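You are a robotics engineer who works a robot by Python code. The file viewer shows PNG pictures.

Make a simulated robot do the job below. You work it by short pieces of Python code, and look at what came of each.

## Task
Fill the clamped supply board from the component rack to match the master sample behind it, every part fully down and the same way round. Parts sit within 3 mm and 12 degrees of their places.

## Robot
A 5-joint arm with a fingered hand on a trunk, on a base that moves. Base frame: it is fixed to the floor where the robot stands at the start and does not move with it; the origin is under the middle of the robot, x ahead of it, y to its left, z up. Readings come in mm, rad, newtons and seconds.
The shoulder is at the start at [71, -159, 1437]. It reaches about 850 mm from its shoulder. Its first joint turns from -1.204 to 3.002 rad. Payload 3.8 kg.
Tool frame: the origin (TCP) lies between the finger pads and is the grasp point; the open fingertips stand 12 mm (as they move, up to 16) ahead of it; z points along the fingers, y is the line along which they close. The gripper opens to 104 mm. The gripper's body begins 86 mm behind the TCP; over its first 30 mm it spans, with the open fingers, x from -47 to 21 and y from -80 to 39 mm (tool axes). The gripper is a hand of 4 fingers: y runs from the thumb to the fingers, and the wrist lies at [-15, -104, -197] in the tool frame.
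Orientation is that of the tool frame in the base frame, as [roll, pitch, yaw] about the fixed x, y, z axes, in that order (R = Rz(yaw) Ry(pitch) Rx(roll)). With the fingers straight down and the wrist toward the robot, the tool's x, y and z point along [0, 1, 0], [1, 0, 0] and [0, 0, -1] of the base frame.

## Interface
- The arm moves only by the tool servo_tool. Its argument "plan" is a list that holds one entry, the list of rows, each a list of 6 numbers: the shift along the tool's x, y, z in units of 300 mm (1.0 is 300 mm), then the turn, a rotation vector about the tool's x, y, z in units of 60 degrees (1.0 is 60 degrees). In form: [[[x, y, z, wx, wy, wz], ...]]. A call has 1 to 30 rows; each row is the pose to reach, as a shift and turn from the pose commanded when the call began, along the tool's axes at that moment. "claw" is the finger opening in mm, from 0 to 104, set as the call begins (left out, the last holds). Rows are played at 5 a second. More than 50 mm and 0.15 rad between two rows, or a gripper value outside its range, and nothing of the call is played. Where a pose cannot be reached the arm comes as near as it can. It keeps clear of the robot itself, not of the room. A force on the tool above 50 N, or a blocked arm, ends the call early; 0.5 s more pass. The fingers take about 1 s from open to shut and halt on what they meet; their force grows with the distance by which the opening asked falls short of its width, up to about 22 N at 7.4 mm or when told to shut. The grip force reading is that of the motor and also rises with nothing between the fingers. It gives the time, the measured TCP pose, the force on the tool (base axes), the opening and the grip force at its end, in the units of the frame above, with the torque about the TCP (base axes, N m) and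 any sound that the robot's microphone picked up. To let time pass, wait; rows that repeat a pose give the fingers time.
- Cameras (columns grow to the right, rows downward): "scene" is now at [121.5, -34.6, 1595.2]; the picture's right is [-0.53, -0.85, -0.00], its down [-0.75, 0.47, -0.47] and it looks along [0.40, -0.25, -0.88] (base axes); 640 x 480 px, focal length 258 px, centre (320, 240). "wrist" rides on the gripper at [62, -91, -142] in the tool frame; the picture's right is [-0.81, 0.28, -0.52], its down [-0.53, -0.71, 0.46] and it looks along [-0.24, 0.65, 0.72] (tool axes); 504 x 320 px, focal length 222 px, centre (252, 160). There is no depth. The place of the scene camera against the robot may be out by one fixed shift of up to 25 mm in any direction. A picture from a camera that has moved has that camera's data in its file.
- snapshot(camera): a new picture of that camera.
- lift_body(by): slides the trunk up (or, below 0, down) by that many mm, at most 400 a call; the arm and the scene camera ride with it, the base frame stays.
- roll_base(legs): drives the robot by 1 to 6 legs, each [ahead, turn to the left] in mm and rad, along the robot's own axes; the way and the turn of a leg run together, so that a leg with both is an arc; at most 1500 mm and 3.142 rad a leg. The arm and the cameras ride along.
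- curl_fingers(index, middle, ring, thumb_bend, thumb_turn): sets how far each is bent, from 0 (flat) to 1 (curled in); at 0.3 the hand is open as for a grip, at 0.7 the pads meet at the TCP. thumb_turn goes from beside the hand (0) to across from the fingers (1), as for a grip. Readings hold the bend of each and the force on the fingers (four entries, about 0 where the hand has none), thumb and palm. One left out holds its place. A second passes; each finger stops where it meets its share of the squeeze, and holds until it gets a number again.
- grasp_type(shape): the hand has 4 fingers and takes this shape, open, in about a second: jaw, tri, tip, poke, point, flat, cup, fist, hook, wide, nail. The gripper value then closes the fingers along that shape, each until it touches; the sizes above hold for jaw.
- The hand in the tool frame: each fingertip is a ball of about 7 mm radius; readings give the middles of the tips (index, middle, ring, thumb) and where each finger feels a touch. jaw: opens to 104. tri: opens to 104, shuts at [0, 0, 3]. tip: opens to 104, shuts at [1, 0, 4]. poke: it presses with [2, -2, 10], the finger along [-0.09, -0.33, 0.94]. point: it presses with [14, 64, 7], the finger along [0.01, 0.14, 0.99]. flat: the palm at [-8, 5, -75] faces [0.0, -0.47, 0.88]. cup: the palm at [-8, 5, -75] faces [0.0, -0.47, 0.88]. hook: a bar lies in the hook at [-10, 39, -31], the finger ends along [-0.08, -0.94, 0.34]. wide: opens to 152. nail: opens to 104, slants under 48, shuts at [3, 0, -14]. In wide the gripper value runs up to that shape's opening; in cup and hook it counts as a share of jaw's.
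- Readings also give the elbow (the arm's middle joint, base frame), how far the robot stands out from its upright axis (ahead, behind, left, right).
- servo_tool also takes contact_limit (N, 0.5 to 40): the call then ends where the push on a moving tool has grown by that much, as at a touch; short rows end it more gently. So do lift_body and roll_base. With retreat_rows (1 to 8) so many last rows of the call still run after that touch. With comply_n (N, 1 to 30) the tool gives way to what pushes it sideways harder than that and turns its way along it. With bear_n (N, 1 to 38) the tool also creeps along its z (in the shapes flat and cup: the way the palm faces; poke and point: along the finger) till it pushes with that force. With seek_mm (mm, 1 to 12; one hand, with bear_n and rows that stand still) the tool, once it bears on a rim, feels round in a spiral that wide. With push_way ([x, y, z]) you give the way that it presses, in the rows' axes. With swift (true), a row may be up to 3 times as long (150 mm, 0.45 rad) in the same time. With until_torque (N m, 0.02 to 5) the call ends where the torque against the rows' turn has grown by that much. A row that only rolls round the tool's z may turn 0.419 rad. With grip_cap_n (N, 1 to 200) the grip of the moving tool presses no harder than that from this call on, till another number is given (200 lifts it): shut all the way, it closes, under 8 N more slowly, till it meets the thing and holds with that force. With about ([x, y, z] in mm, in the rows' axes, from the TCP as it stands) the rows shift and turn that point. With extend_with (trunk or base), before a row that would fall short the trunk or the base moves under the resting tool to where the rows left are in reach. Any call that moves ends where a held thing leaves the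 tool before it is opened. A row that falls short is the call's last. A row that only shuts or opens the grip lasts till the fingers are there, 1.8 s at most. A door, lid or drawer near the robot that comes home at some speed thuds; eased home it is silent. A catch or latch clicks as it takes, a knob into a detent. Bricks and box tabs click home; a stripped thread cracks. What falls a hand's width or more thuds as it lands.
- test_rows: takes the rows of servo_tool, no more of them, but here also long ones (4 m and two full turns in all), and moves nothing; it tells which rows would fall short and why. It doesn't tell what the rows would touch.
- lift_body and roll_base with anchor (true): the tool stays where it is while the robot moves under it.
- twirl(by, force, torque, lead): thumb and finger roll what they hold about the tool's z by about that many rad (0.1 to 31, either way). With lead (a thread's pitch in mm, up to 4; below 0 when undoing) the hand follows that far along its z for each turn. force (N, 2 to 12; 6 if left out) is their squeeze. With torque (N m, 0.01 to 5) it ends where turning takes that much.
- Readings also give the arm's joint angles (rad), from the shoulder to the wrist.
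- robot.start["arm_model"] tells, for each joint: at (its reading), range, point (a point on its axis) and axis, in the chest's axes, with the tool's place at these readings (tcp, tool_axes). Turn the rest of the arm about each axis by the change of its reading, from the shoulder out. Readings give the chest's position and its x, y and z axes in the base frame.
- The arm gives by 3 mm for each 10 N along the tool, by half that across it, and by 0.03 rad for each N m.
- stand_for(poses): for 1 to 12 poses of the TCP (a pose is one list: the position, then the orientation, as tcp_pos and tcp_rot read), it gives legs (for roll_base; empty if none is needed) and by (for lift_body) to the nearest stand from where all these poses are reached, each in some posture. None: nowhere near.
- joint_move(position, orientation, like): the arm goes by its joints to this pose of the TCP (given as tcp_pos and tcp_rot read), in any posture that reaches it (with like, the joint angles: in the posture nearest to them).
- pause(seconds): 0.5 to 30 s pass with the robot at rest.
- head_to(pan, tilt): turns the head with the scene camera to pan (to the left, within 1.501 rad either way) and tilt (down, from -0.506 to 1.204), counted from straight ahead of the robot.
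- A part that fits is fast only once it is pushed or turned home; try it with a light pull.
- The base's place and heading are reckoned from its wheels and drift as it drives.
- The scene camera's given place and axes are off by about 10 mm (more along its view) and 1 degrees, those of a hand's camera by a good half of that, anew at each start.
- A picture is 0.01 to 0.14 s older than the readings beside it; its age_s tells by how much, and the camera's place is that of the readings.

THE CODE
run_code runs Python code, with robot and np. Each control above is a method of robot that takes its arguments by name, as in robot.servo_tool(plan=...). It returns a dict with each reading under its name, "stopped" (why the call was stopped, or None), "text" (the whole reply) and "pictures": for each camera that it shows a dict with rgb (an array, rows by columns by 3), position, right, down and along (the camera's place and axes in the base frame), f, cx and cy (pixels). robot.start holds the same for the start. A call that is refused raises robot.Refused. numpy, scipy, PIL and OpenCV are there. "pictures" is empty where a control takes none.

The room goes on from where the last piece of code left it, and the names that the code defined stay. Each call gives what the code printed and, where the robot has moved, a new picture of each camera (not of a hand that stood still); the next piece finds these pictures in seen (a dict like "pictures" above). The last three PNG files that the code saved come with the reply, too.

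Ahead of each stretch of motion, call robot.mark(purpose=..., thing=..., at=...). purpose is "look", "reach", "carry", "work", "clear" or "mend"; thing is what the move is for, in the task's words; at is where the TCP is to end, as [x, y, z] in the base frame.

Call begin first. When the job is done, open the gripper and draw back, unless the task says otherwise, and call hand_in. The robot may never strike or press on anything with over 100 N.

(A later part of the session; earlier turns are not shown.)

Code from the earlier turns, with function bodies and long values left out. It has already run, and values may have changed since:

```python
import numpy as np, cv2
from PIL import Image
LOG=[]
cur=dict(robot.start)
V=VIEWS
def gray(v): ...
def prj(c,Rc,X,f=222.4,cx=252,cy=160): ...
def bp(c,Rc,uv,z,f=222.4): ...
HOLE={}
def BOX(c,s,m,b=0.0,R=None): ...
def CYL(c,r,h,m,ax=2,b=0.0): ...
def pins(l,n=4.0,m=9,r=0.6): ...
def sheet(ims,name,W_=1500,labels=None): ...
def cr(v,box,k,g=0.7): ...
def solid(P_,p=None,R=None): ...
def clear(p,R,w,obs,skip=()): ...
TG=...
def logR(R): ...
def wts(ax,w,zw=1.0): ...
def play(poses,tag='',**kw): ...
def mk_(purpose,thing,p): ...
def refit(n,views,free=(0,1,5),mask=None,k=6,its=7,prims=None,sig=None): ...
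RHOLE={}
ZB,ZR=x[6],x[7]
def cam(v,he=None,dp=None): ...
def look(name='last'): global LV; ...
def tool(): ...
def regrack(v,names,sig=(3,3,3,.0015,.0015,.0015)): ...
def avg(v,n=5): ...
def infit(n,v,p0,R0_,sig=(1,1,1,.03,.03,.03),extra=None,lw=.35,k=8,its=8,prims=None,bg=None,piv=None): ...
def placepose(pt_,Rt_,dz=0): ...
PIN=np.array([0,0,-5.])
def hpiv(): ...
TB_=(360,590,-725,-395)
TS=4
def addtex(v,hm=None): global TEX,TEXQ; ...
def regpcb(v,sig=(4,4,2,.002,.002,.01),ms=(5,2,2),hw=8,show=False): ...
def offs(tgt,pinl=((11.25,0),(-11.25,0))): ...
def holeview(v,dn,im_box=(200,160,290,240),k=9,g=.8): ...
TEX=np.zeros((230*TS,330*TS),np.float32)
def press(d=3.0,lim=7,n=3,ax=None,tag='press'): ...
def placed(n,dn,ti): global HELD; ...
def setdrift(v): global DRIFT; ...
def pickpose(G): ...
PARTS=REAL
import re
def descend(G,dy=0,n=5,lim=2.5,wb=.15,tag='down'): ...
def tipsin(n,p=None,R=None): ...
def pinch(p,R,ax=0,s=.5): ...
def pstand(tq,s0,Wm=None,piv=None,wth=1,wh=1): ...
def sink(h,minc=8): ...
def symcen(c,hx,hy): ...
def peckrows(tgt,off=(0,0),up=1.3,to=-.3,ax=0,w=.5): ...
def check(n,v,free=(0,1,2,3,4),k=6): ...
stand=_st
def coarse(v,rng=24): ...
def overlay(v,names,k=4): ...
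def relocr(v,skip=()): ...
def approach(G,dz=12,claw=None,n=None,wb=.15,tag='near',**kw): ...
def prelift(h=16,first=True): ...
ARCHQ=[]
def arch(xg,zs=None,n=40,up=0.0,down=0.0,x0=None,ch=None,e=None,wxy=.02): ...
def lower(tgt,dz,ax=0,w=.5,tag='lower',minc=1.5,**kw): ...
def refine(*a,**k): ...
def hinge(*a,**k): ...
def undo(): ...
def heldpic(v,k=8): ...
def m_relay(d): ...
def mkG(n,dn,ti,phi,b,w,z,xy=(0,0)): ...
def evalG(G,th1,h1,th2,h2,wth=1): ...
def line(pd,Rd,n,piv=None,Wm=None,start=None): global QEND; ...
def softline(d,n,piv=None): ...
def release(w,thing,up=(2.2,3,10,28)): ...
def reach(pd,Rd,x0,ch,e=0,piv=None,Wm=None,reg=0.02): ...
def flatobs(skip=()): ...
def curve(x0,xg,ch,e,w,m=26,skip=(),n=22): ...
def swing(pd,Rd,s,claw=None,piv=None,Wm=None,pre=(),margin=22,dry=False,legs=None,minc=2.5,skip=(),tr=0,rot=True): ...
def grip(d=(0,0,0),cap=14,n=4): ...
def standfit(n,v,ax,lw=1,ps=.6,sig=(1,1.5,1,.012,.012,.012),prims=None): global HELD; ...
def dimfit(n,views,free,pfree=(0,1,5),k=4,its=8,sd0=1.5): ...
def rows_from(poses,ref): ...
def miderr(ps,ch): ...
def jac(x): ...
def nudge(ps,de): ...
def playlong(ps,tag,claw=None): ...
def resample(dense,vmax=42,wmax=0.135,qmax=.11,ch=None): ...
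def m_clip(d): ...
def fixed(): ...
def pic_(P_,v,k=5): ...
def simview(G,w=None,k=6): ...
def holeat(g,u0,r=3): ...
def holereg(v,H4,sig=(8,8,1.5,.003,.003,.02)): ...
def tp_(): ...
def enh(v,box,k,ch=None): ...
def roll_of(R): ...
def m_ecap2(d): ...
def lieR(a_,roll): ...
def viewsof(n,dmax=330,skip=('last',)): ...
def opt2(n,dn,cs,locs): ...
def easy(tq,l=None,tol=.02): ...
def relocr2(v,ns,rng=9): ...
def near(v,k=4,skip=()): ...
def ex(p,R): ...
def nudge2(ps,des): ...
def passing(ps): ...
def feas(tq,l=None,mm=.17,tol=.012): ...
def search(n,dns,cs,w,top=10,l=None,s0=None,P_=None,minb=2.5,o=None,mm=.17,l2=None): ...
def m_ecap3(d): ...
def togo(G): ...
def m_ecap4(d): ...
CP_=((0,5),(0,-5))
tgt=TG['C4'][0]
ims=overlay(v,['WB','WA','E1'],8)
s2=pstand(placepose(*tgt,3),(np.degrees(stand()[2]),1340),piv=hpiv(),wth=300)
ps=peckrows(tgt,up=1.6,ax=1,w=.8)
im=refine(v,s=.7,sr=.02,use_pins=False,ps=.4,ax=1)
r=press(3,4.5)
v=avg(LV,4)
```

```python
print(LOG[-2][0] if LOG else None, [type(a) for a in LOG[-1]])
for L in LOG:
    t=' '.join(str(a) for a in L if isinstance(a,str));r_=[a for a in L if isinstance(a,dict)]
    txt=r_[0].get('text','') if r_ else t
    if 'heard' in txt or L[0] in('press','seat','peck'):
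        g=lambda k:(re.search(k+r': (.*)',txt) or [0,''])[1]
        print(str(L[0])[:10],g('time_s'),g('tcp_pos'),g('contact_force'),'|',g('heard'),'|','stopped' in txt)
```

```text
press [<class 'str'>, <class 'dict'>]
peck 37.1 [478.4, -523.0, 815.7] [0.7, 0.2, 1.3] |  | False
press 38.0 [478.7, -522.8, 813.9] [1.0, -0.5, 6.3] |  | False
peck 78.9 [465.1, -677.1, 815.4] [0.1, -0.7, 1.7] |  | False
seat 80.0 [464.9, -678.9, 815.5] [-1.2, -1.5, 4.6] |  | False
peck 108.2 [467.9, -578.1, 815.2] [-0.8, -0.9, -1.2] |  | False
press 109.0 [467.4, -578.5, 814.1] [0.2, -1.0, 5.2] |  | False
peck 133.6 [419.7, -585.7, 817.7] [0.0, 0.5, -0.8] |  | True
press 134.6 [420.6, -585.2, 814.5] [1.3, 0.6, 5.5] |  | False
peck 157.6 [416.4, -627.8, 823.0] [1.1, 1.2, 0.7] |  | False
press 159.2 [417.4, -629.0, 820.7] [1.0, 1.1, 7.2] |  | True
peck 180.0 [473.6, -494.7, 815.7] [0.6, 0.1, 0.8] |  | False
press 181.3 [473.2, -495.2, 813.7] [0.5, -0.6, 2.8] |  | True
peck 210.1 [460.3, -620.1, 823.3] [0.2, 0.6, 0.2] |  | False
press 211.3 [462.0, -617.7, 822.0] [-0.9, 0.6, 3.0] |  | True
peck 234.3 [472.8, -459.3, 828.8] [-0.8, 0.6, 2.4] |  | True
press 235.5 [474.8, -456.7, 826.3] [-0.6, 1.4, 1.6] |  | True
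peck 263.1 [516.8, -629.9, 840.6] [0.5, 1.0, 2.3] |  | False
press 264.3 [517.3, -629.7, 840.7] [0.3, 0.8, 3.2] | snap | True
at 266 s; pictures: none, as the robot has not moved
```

```python
for dn in('HS','TO','TB','TR','CN','EB','C1','C2','C3'):
    hs=np.array([symcen(np.array(h[:2]),2.2,2.2) for h in HOLE[dn]]);print(dn,(hs-np.array(HOLE[dn])[:,:2]).round(2).tolist(),((hs-TG[dn][0][0][:2])@TG[dn][0][1][:2,:2]).round(2).tolist())
im=np.clip(TEX*1.6+90,0,255).astype(np.uint8);im=np.dstack([im]*3)
for dn,hs in HOLE.items():
    for h in hs:cv2.drawMarker(im,(int((TB_[3]-h[1])*TS),int((TB_[1]-h[0])*TS)),(255,0,0),cv2.MARKER_CROSS,5,1)
Image.fromarray(im).save('a.png');print(viewsof('HS'),viewsof('TO'),viewsof('TB'),viewsof('CN'),viewsof('TR'),viewsof('KD'))
```

```text
HS [[-0.83, 0.02], [-0.55, -0.47], [0.05, 0.77]] [[-8.18, 12.17], [-8.03, -12.5], [7.78, -0.12]]
TO [[-0.11, 0.06], [-0.02, 0.08]] [[11.89, 0.05], [-12.02, 0.08]]
TB [[-0.0, 0.25], [-0.02, 0.24]] [[9.97, 0.25], [-10.04, 0.24]]
TR [[0.02, 0.03], [0.23, -0.17]] [[9.05, -9.0], [-8.79, 8.89]]
CN [[0.0, 0.02], [0.01, 0.03]] [[6.0, 0.02], [-6.0, 0.03]]
EB [[-0.03, 0.02], [-0.02, -0.02]] [[0.02, -3.72], [-0.02, 3.77]]
C1 [[-0.09, 0.01], [0.11, -0.01]] [[-0.09, 5.0], [0.11, -5.0]]
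C2 [[-0.01, -0.06], [0.02, 0.0]] [[-0.01, 4.94], [0.02, -4.99]]
C3 [[0.06, -0.04], [0.06, -0.12]] [[0.07, 4.97], [0.07, -5.11]]
[(158, 'RLd'), (158, 'RLg'), (216, 'RLl'), (232, 'CCd'), (232, 'CCg'), (232, 'RLh'), (253, 'r2'), (263, 'CCh'), (265, 'r3'), (280, 'FBd'), (281, 'FBd2'), (282, 'FBg'), (299, 'FBh')] [(161, 'RLd'), (161, 'RLg'), (197, 'CCd'), (197, 'CCg'), (219, 'RLl'), (224, 'WAm'), (228, 'r3'), (231, 'CCh'), (234, 'RLh'), (262, 'WAh'), (279, 'r4')] [(173, 'WAm'), (195, 'CCg'), (198, 'CCd'), (230, 'CCh'), (243, 'r1'), (264, 'E1d'), (275, 'WBh')] [(181, 'WAm'), (226, 'r4'), (283, 'RLd'), (283, 'RLg'), (294, 'WBh'), (321, 'RLl')] [(237, 'r3'), (279, 'WAh'), (289, 'r4')] [(202, 'FBd'), (203, 'FBd2'), (203, 'FBg'), (225, 'FBh'), (232, 'r2'), (271, 'RLd'), (271, 'RLg'), (278, 'r1'), (307, 'RLl'), (320, 'RLh')]
at 266 s; pictures: a.png
```

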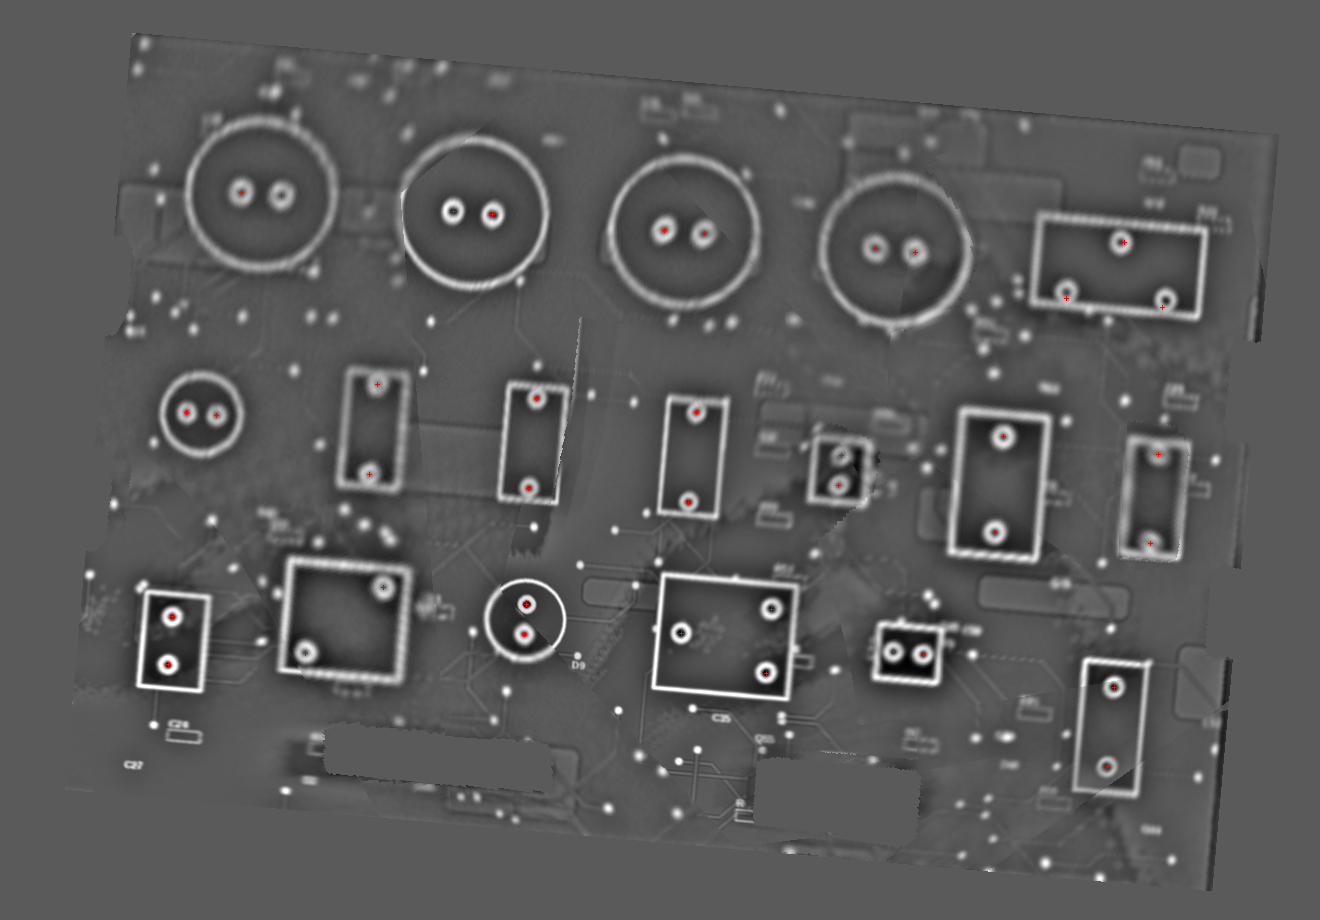

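```python
hs=np.array([symcen(np.array(h),1.3,1.3) for h in [(517.25,-661.5),(515.2,-686.5),(529.7,-675.3)]]);HOLE['HS']=hs
for dn in('TB',):HOLE[dn]=np.array([symcen(np.array(h[:2]),2.2,2.2) for h in HOLE[dn]]);TG[dn]=[(np.r_[HOLE[dn].mean(0),ZB],TG[dn][0][1])]
print(hs.round(2),((hs-TG['HS'][0][0][:2])@TG['HS'][0][1][:2,:2]).round(2))
ims=dimfit('HS',['RLd','RLl','CCd','RLh','r2','CCh','r3','FBh'],list(range(7)),pfree=(0,1,5),k=5,sd0=1);sheet(ims+[cr(V['CCd'],(130,70,200,135),8),cr(V['RLd'],(90,130,200,230),5)],'a.png');print(PARTS['HS']['p'],PARTS['HS']['d'])
```

```text
[[ 516.84 -661.62]
 [ 514.75 -686.54]
 [ 529.46 -675.17]] [[ -5.92  12.36]
 [ -5.81 -12.65]
 [  7.85  -0.02]]
HS pose [-0.12  0.06 -0.01] d [40.7  3.8 36.   9.8 32.5  3.8 24.2 -2.5] rms 7.3
[ 643.31 -162.89  826.11] [40.67  3.75 35.96  9.77 32.55  3.83 24.23 -2.52]
at 266 s; pictures: a.png
```

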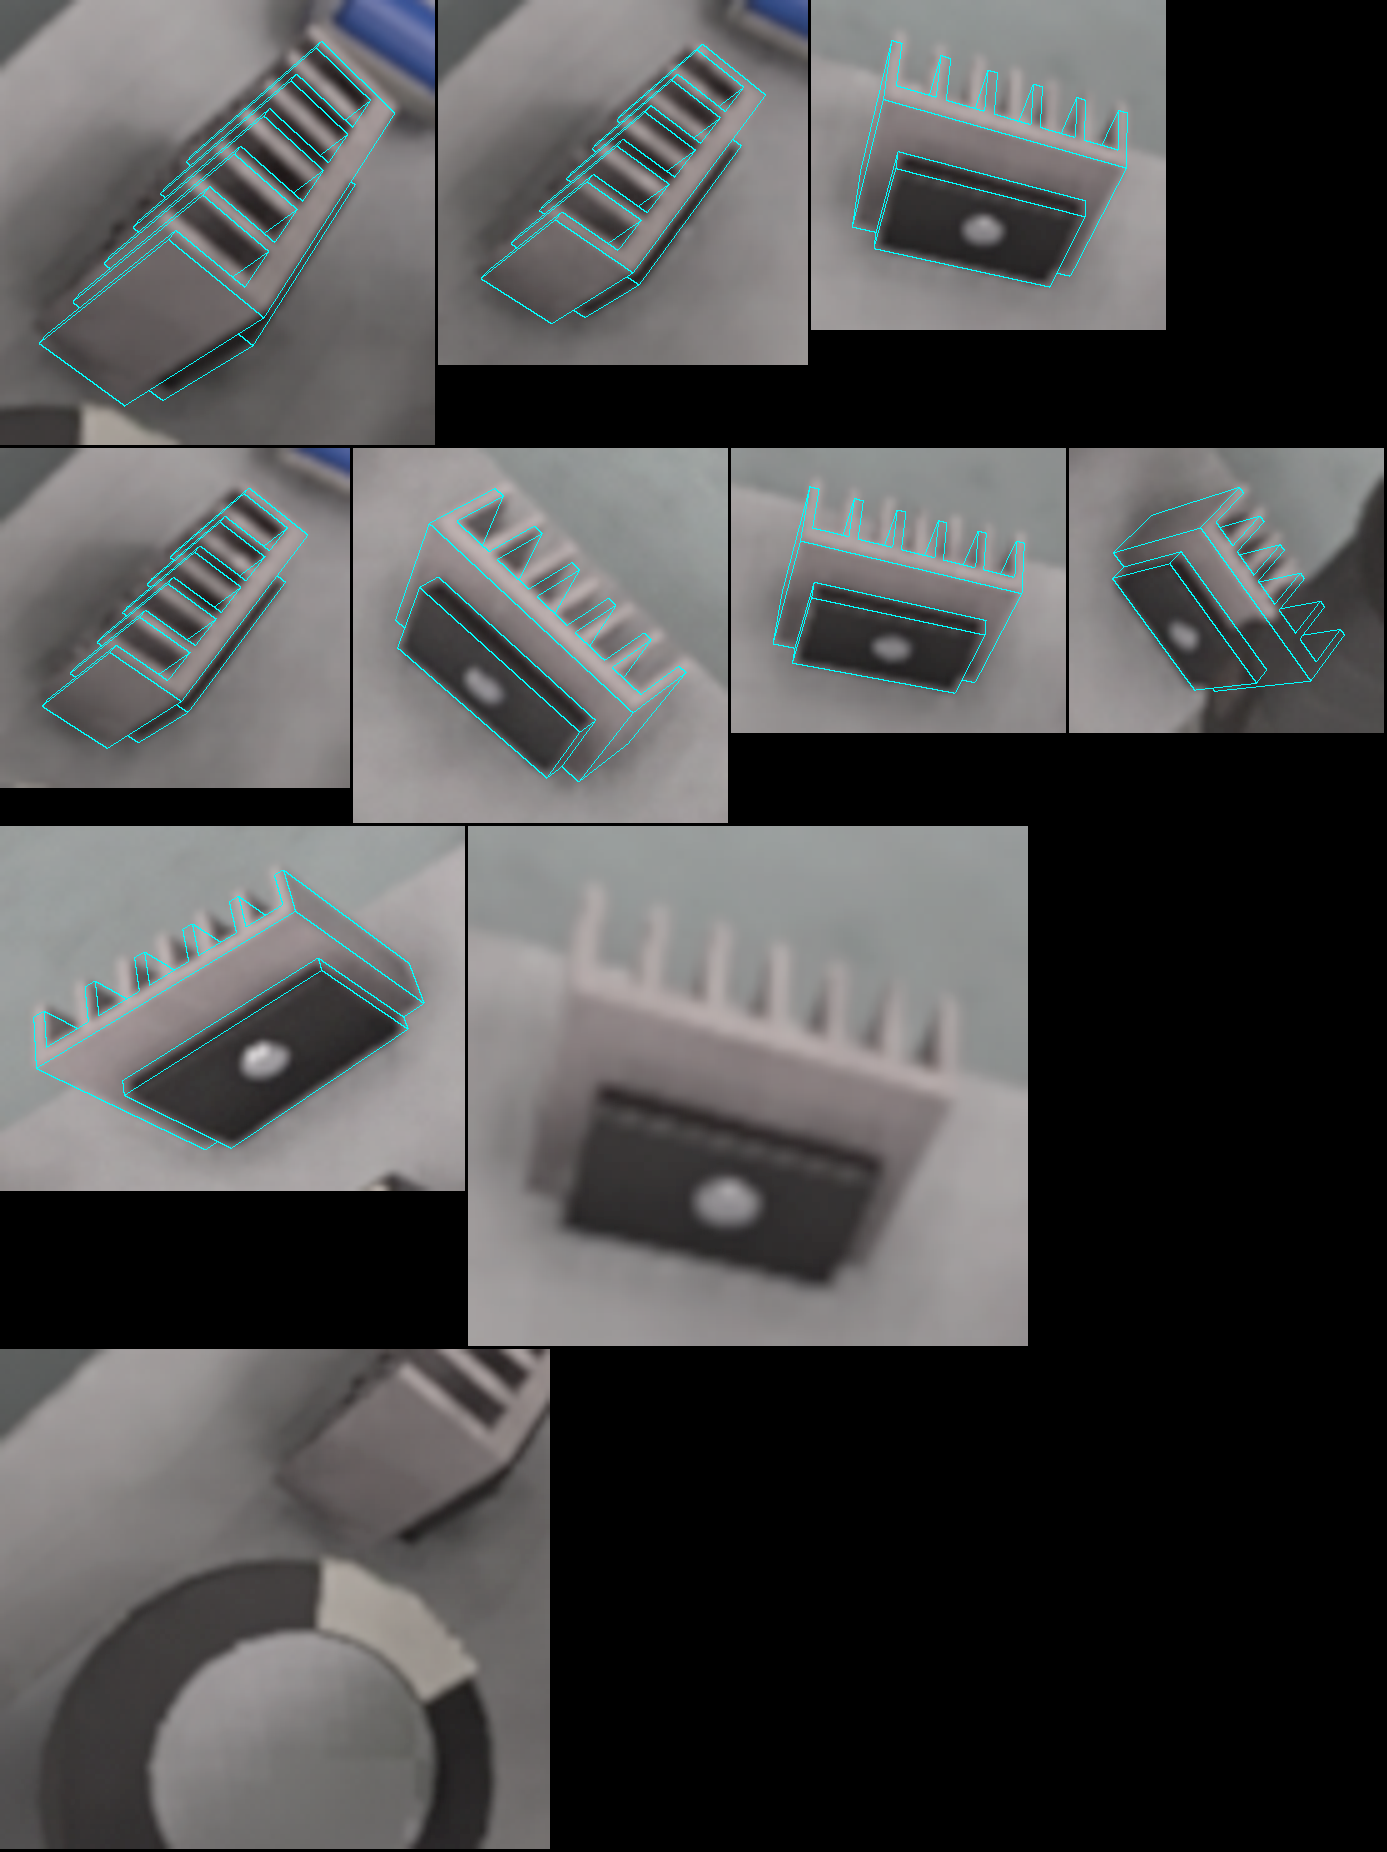

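```python
HSP=[(-5.87,12.5),(-5.87,-12.5),(7.85,0)]
def m_hs2(d):
    w,t,h,fl,tw,tt,th,x0,ft,zs=d[:10]
    return [BOX((x0+t/2,0,h/2),(t,w,h),0)]+[BOX((x0+t+fl/2,y,h/2),(fl,ft,h),0) for y in np.linspace(-w/2+ft/2,w/2-ft/2,7)]+[BOX((x0-tt/2,0,th/2),(tt,tw,th),1),CYL((x0-tt-.5,0,zs),3,1.,2,ax=0)]+pins(HSP)
P_=PARTS['HS'];P_.update(mk=m_hs2,d=np.r_[P_['d'][:8],1.6,14.]);P_['d'][3]=11.5
ims=dimfit('HS',['RLd','RLl','CCd','RLh','r2','CCh','FBh'],[0,1,2,3,4,5,6,8,9],pfree=(0,1,5),k=4,sd0=1);sheet(ims,'a.png');print(P_['p'],P_['d'],np.degrees(np.arctan2(P_['R'][1,0],P_['R'][0,0])))
search('HS',['HS'],[((4.5,0,29),phi,b) for phi in(0,180) for b in(-15,-8,0,8,15,22,30)],16,top=6);search('HS',['HS'],[((3,0,29),phi,b) for phi in(90,-90) for b in(-15,0,15,30)],41,top=2)
```

```text
HS pose [ 0.04 -0.04 -0.01] d [40.3  3.4 36.4 11.8 32.6  4.  24.2 -2.5  1.7 13.9] rms 6.8
[ 643.35 -162.93  826.11] [40.34  3.39 36.44 11.81 32.64  3.96 24.22 -2.52  1.71 13.91] -5.282707368407761
6.9 HS ti0 phi0 b-8 z29 pick 43,1395 [ 0.22  0.4   1.26 -0.96  0.91] (42.2, 'E2') place 43,1395 [-0.77  0.99  0.79  0.33  1.72] (20.5, 'FY')
6.9 HS ti0 phi0 b0 z29 pick 53,1400 [ 0.1   0.56  1.3  -1.07  1.06] (42.4, 'CB') place 42,1400 [-0.81  1.02  0.95  0.08  1.66] (20.9, 'FY')
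7.4 HS ti0 phi0 b8 z29 pick 54,1340 [ 0.13  0.61  1.47 -1.36  0.98] (42.3, 'CB') place 41,1400 [-0.81  1.04  1.08 -0.15  1.59] (21.2, 'FY')
8.4 HS ti0 phi0 b-15 z29 pick 39,1470 [ 0.34  0.3   0.84 -0.54  0.86] (37.1, 'E2') place 39,1370 [-0.75  1.05  0.8   0.45  1.79] (20.2, 'FY')
8.8 HS ti0 phi0 b15 z29 pick 62,1380 [ 0.04  0.68  1.33 -1.32  1.07] (39.4, 'CB') place 42,1400 [-0.83  1.03  1.15 -0.32  1.53] (21.5, 'FY')
9.2 HS ti0 phi0 b22 z29 pick 64,1345 [ 0.05  0.72  1.39 -1.5   1.02] (35.4, 'CB') place 41,1390 [-0.81  1.05  1.25 -0.51  1.45] (21.6, 'pcb')
at 266 s; pictures: a.png
```

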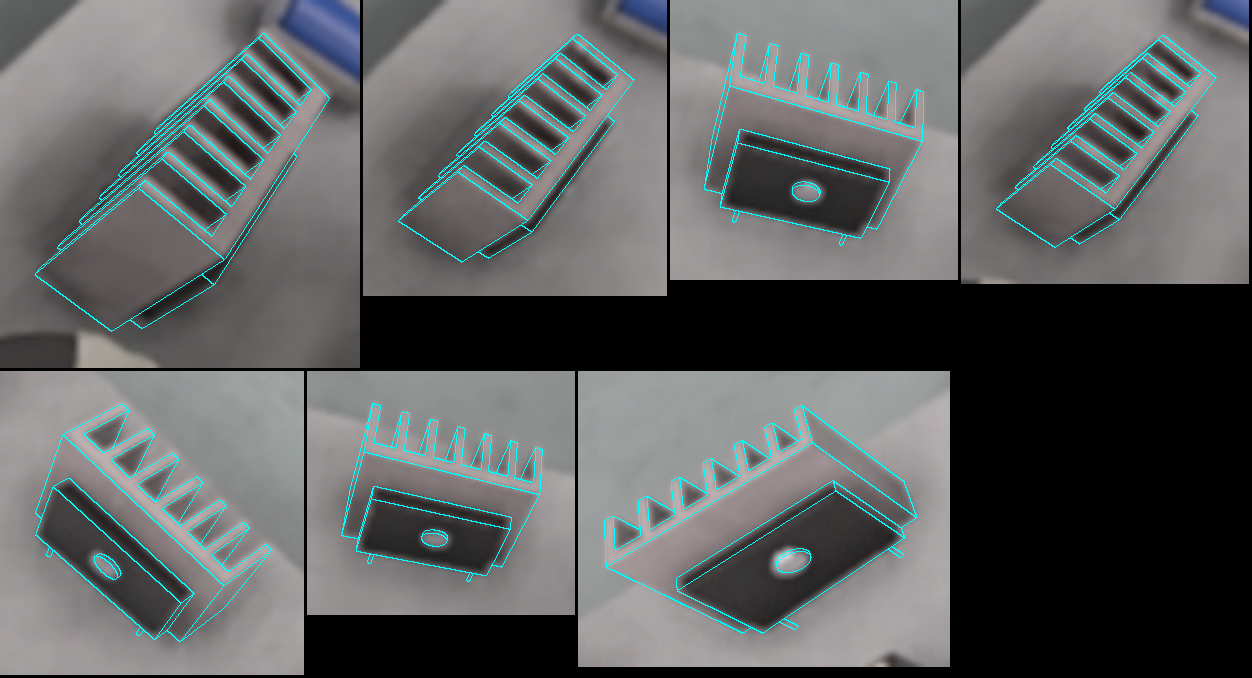

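```python
G=mkG('HS','HS',0,0,-4,19.2,20.5,xy=(3.1,0));s1,s2=evalG(G,42,1395,42,1395,wth=30);tp=pickpose(G);print(clear(*tp,19,{'HS':solid(PARTS['HS'])}),clear(*tp,30,{'HS':solid(PARTS['HS'])}))
swing(tp[0]+[0,0,50],tp[1],s1,claw=32,dry=True);print(np.round(ARCHQ[::6],2),[round(float(jac(x)),3) for x in ARCHQ[::6]])
```

```text
b -4 {} {}
stand (-23,-247,42.0,1308) [ 0.26  0.43  1.51 -1.28  0.84] [0. 0. 0.] elbow [ 317. -358. 1017.]
stand (-23,-247,42.0,1393) [-0.77  1.    0.87  0.2   1.67] [-0. -0. -0.] elbow [ 254. -609. 1240.]
(-0.8, 'HS', 12) (4.4, 'HS', 12)
swing raise 0 q [ 0.29  0.45  1.63 -1.43  0.83] sweep {'CA': (31.8, 4), 'CB': (37.6, 16), 'HS': (52.8, 32)} path {'CC': (12.9, 0), 'KD': (24.0, 14), 'CD': (26.2, 15)} rows 29
[[-1.06  1.14  0.57  1.24  0.63]
 [-0.93  1.22  0.82  1.21  0.7 ]
 [-0.81  1.26  1.04  1.08  0.75]
 [-0.68  1.24  1.24  0.88  0.79]
 [-0.56  1.17  1.4   0.61  0.81]
 [-0.43  1.06  1.53  0.31  0.83]
 [-0.29  0.92  1.62 -0.04  0.84]
 [-0.16  0.76  1.68 -0.4   0.84]
 [-0.01  0.61  1.69 -0.76  0.84]
 [ 0.15  0.49  1.67 -1.13  0.84]] [0.136, 0.149, 0.151, 0.144, 0.133, 0.123, 0.12, 0.127, 0.136, 0.15]
at 266 s; pictures: none, as the robot has not moved
```

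```python
G=mkG('HS','HS',0,0,-7,19.2,20.5,xy=(3.1,0));s1,s2=evalG(G,43,1395,43,1395);tp=pickpose(G)
mk_('reach','heat sink',tp[0]);swing(tp[0]+[0,0,42],tp[1],s1,claw=32)
v=avg(LV,4);V['HSh']=v;ns=near(v);print(ns);relocr2(v,ns);p,R,ims=refit('HS',[v],free=(0,1,5));sheet([cr(v,(100,40,400,320),3)]+ims+overlay(v,ns,4),'a.png')
```

```text
b -7 {} {}
stand (-23,-247,44.2,1387) [ 0.2   0.42  1.29 -0.99  0.93] [0. 0. 0.] elbow [ 308. -356. 1089.]
stand (-23,-247,43.1,1393) [-0.75  0.98  0.78  0.31  1.69] [-0. -0. -0.] elbow [ 258. -601. 1233.]
swing raise 30 q [ 0.17  0.48  1.55 -1.19  0.96] sweep {'CA': (33.5, 0), 'CB': (38.1, 11), 'HS': (51.7, 39)} path {'CD': (25.1, 29), 'KD': (28.9, 27), 'CA': (33.3, 57)} rows 24
lift 55.7 None stand (-24,-247,53.5,1384) tcp [ 530.5 -621.   928.8]
nudge ['25/6', '10/6', '15/4', '15/5', '20/6']
[swing] t 272.6 rows 24 stop None tcp [627.7 -57.7 922.9] err [ 3.9 -0.1  1.1] [-0.2 -0.5 -0.3] F [-0.2, 0.3, 0.0] w 29.5 g 0.2 h 1387.3 {"joints allow a turn about the tool's z of": [0.0, 0.0]}
turn -9.2 None stand (-23,-246,43.5,1387) wanted 44.2
['TO', 'CA', 'CB', 'HS']
coarse 0.0 [0. 0.] 0.0
drift [2.8 1.2] 0.68 stand (-24,-247,43.4,1387)
reg [ 0.32  0.86 -1.23] [0.76 0.22 0.96] rms 5.5 {}
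drift [3.  1.5] 0.73 stand (-23,-247,43.5,1387)
HS refit [-0.09  0.33  0.45] sd [0.05 0.07 0.25] rms 4.9
at 274 s; pictures: scene, wrist, a.png
```

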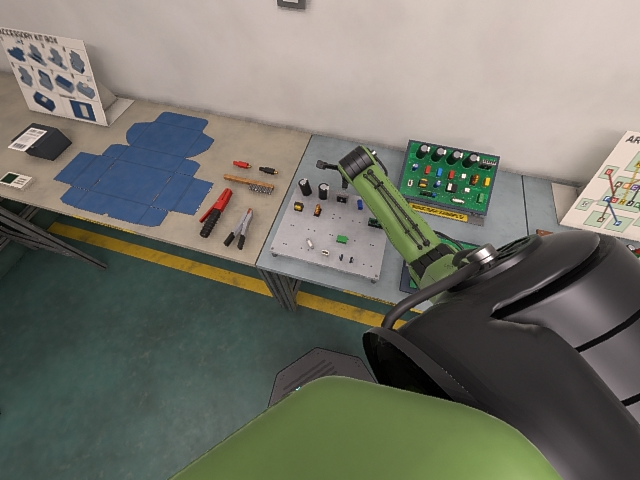

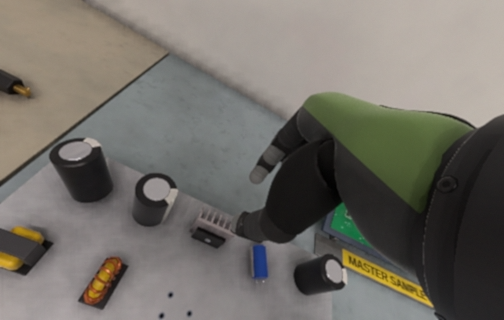

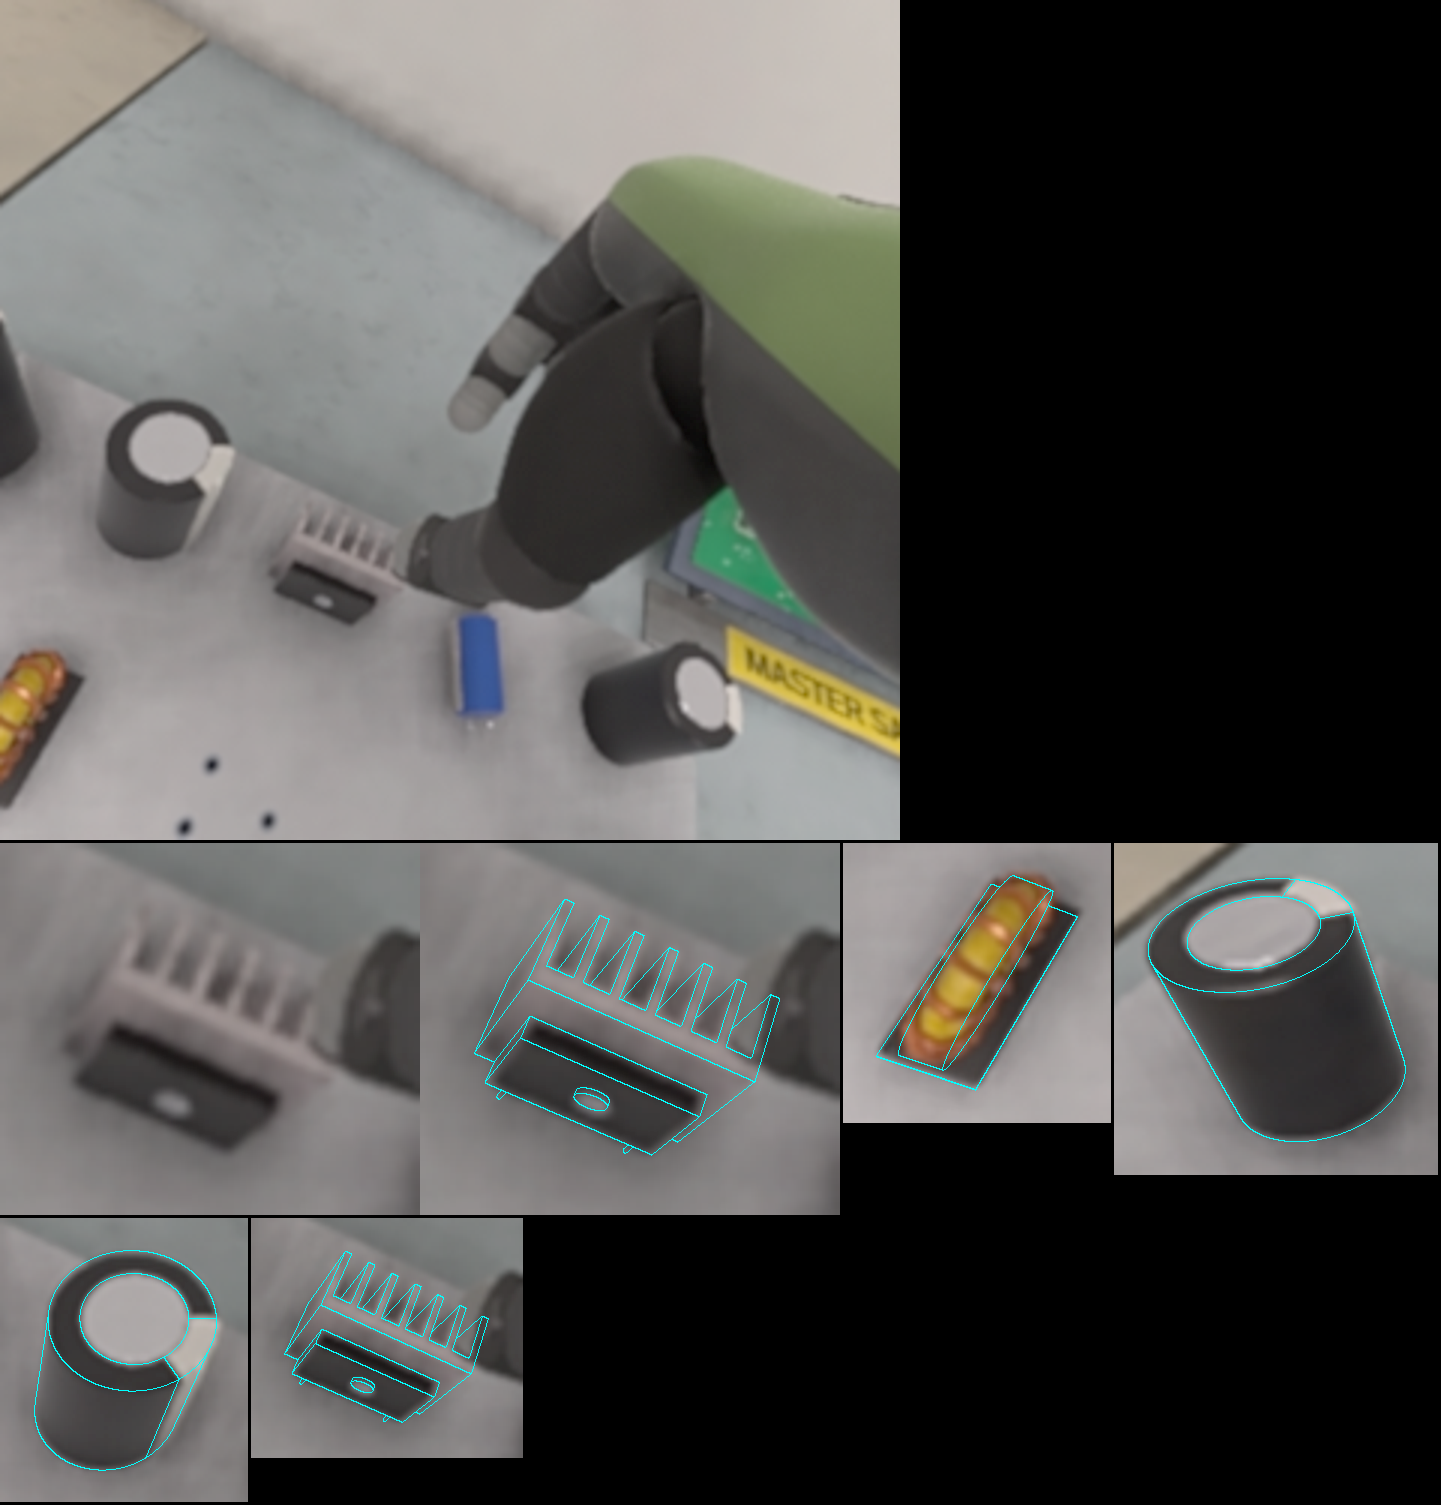

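```python
def addholes(v,name,us,r=3):
    c,Rc=cam(v);g=gray(v);o=[bp(c,Rc,holeat(g,u,r),ZR) for u in us]
    for i,h in enumerate(o):RHOLE[name+'abcd'[i]]=h
    print(np.round(o,2));return np.array(o)
addholes(v,'h9',[(170.3,295),(161.5,315.7),(189.3,313.7)],2)
approach(G,dz=22,wb=.5);v=avg(LV,3);regrack(v,near(v),sig=(2,2,1.5,.0015,.0015,.0015));setdrift(v);tipsin('HS');V['HSd0']=v
r=descend(G,n=4,wb=.5);assert r['stopped'] is None;v=avg(LV,4);V['HSd']=v;regrack(v,near(v),sig=(2,2,1.5,.0015,.0015,.0015));setdrift(v);p,R,ims=refit('HS',[v]);tipsin('HS');sheet(ims,'a.png')
```

```text
[[ 584.63 -146.91  826.1 ]
 [ 568.75 -145.52  826.1 ]
 [ 574.76 -168.06  826.1 ]]
left over [-0.2 -0.5  0.1] {'HS': (6.6, 3), 'rack': (34.9, 3), 'CB': (43.4, 3)}
[near] t 275.1 rows 4 stop None tcp [ 644.3 -165.   874. ] err [-1.7 -1.1  2. ] [-0.  0.  0.] F [0.3, 0.4, -0.4] w 29.5 g 0.1 h 1386.3 {"joints allow a turn about the tool's z of": [0.0, 0.0]}
reg [ 1.33  2.49 -0.91] [-3.65  3.38 -1.89] rms 5.3 {'h9a': [-0.2, 0.1], 'h9b': [-0.3, 0.1], 'h9c': [-0.2, 0.2]}
drift [3.9 4.5] 0.69 stand (-21,-243,43.5,1386)
tips in part [[26.5, 0.6, 42.4], [-21.5, 0.0, 43.7]] above rack [np.float64(42.4), np.float64(43.7)] [0.1, 0.0, 0.0, 0.0, 0.0, 0.0]
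turn left over (tool axes) [ 0.1  0.3 -0. ] {'HS': (4.1, 3), 'rack': (13.0, 3), 'E2': (35.4, 3)}
[down] t 276.4 rows 4 stop None tcp [ 647.3 -162.   848.6] err [ 1.2  1.9 -1.5] [ 0.5 -0.2 -0. ] F [-0.6, 0.4, -0.8] w 29.5 g 0.0 h 1386.3 {"joints allow a turn about the tool's z of": [0.0, 0.0]}
reg [-0.18 -0.53  0.19] [-5.97  2.92  0.21] rms 5.9 {'h9a': [-0.1, -0.2], 'h9b': [-0.1, -0.2], 'h9c': [0.0, -0.1]}
drift [3.9 3.9] 0.65 stand (-22,-244,43.5,1386)
HS refit [-0.24 -0.72  0.79] sd [0.08 0.12 0.44] rms 6.7
tips in part [[28.1, 0.7, 18.1], [-19.8, -0.1, 19.5]] above rack [np.float64(18.1), np.float64(19.5)] [0.1, 0.0, 0.1, 0.0, 0.0, 0.0]
at 276 s; pictures: scene, wrist, a.png
```

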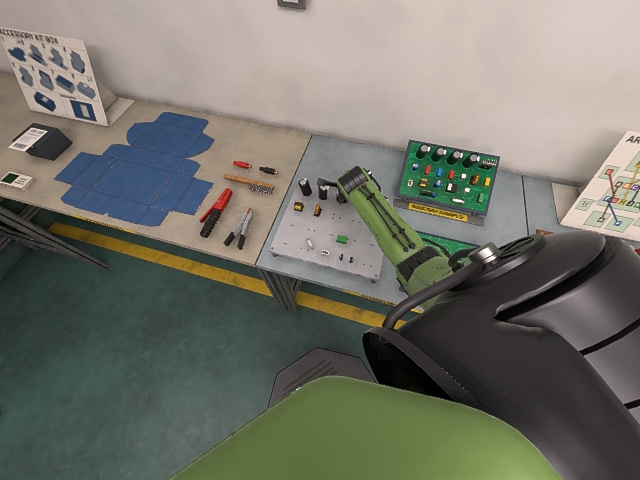

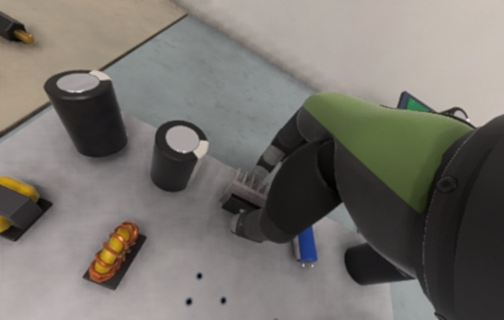

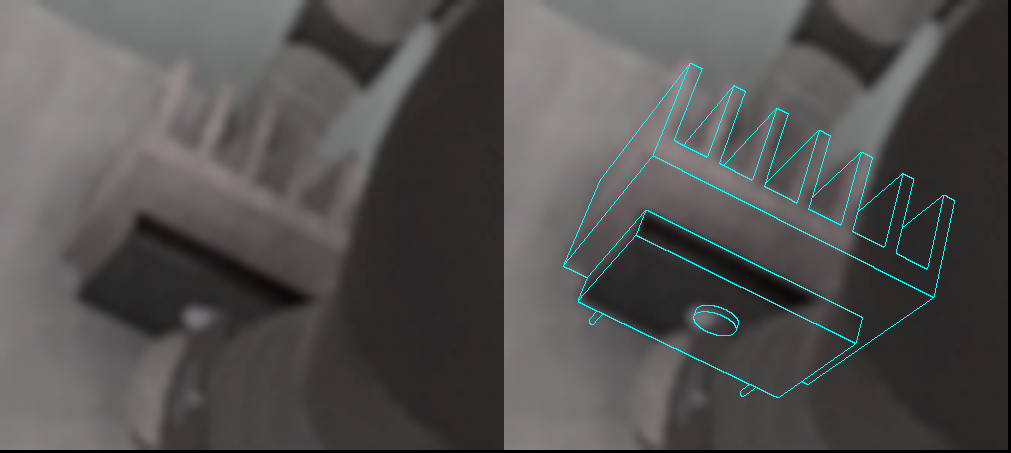

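```python
P_=PARTS['HS'];d_=togo(G);print(d_);r=grip(d=d_,n=6);v=avg(LV,5);V['HSg']=v;print(cur['touch'])
regrack(v,near(v,skip=('HS',)),sig=(2,2,1.5,.0015,.0015,.0015));pt,Rt=tool()
p,R,im=infit('HS',v,Rt.T@(P_['p']-pt),Rt.T@P_['R'],sig=(1,1,1,.02,.02,.02),lw=1);HELD=dict(n='HS',p=p,R=R);print(tp_(),np.degrees(logR(G['Rg']@R)).round(1),(pt+Rt@p)-P_['p'],p+R@PIN)
sheet([im],'a.png')
```

```text
[-0.93 -0.79  1.23]
[close] t 278.1 rows 6 stop None tcp [ 646.3 -164.7  850.8] err [ 0.5 -0.5  0.8] [ 0.4 -0.3 -0.1] F [0.2, 0.2, -0.1] w 17.1 g 14.7 h 1386.3 {'mean force': [-0.14, 0.2, 0.23], 'touch': [[1.2, 10.6, 3.4], None, None, [-0.2, -9.3, 3.0]], "joints allow a turn about the tool's z of": [0.0, 0.0]}
[13.1, 0.0, 0.0, 0.1, 13.2, 0.0] [[0.9, 15.1, 3.6], [-0.1, -13.5, 1.3]]
[[1.2, 10.6, 3.4], None, None, [-0.2, -9.3, 3.0]]
reg [-0.22  0.17 -1.27] [-4.82  2.1   0.55] rms 5.8 {'h9a': [0.0, 0.1], 'h9b': [0.0, 0.0], 'h9c': [0.1, 0.1]}
HS infit [-1.05  0.98  0.74  0.11 -3.21 -0.45] sd [0.15 0.23 0.34 0.34 0.4  0.46] rms 7.0
[array([18. ,  0.1, 21. ]), array([-10.6,  -1.1,  23.1])] [-3.6  0.1  0.5] [ 0.76 -2.18 -0.91] [-4.1  -1.69 29.12]
at 278 s; pictures: scene, wrist, a.png
```

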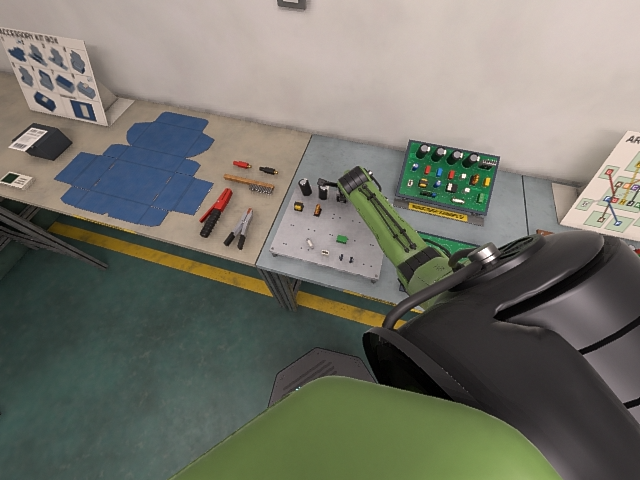

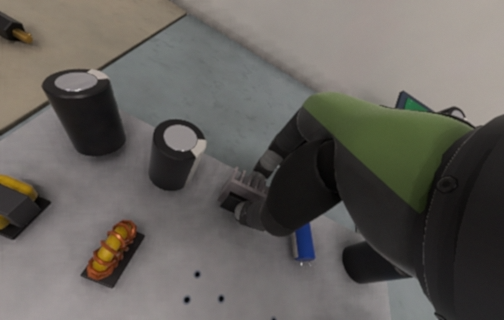

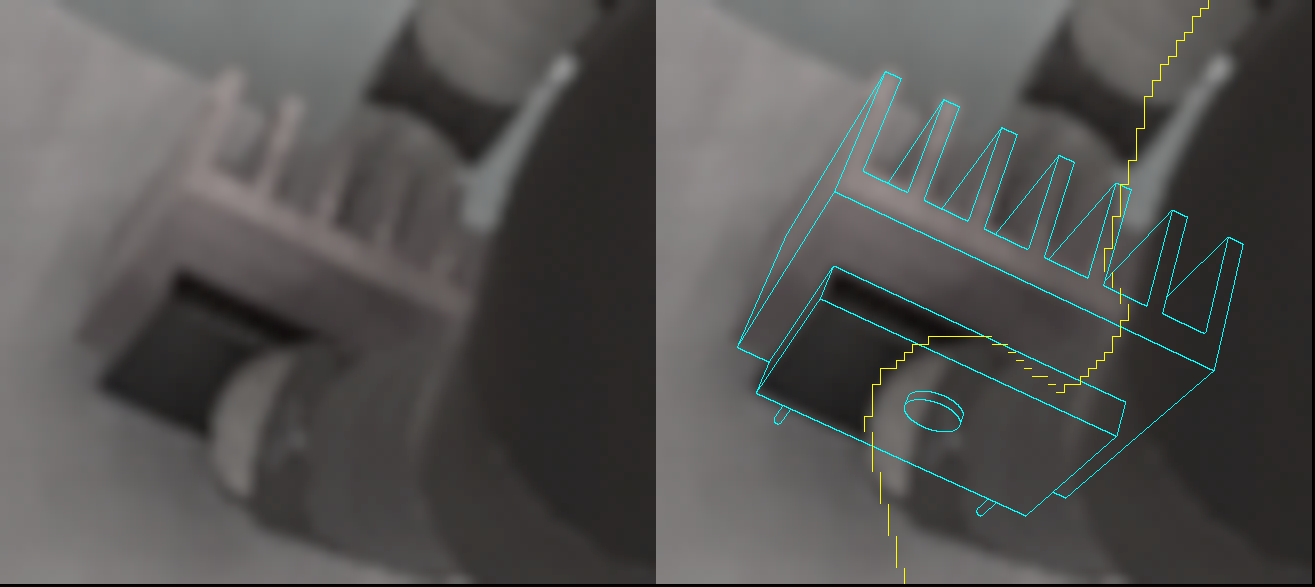

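```python
p,R,im=infit('HS',v,Rt.T@(P_['p']-pt),Rt.T@P_['R'],sig=(1,1,1,.005,.005,.012),lw=1,extra=lambda p,R:[(pinch(p,R,0,1)[0]-3.1)/.5]);HELD=dict(n='HS',p=p,R=R);print(tp_(),np.degrees(logR(G['Rg']@R)).round(1),(pt+Rt@p)-P_['p'],p+R@PIN);HH0=dict(HELD);HSR=dict(P_)
tgt=TG['HS'][0];mk_('carry','heat sink',placepose(*tgt)[0])
pt,Rt=tool();r=play(passing(line(pt+[0,0,45],Rt,[.08,.25,.6,.88,1],Wm=wts(Rt[:,1],.3))),'liftoff');v=avg(LV,5);V['HSl']=v;regrack(v,near(v),sig=(2,2,1.5,.0015,.0015,.0015));setdrift(v)
c,Rc=cam(v);print([prj(c,Rc,HSR['p']+HSR['R']@np.r_[h,0]).round(1) for h in HSP]);print(cur['finger forces'],cur['fingertips'])
sheet([cr(v,(170,160,290,270),7),heldpic(v,8)],'a.png')
```

```text
HS infit [-1.01  1.09  1.41  0.08 -0.36 -0.76] sd [0.14 0.2  0.31 0.23 0.24 0.39] rms 7.0
[array([17.9, -0.1, 21.6]), array([-10.7,  -1. ,  23.7])] [-0.8  0.1  0.8] [ 0.99 -1.08 -1.54] [-2.82 -1.56 29.93]
nudge ['5/4', '0/4']
[liftoff] t 279.5 rows 5 stop None tcp [ 646.3 -165.1  896.2] err [ 0.5 -0.   1.6] [ 0.2 -0.1  0.1] F [0.0, -1.1, -1.1] w 17.1 g 14.0 h 1386.3 {'touch': [[0.2, 11.5, 3.7], None, None, [-0.8, -9.7, 3.2]], "joints allow a turn about the tool's z of": [0.0, 0.0]}
reg [-0.06  0.8  -0.23] [-1.62  1.96  0.43] rms 5.7 {'h9a': [0.0, 0.3], 'h9b': [0.0, 0.3], 'h9c': [0.1, 0.3]}
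drift [2.9 4.3] 0.65 stand (-23,-243,43.5,1386)
[array([206.4, 222.9]), array([227.9, 233.6]), array([222.1, 216.5])]
[13.2, 0.0, 0.0, 0.0, 13.2, 0.1] [[0.9, 15.1, 3.6], [-8.1, -3.1, -59.1], [-24.7, -4.1, -66.5], [-0.1, -13.5, 1.3]]
at 280 s; pictures: scene, wrist, a.png
```

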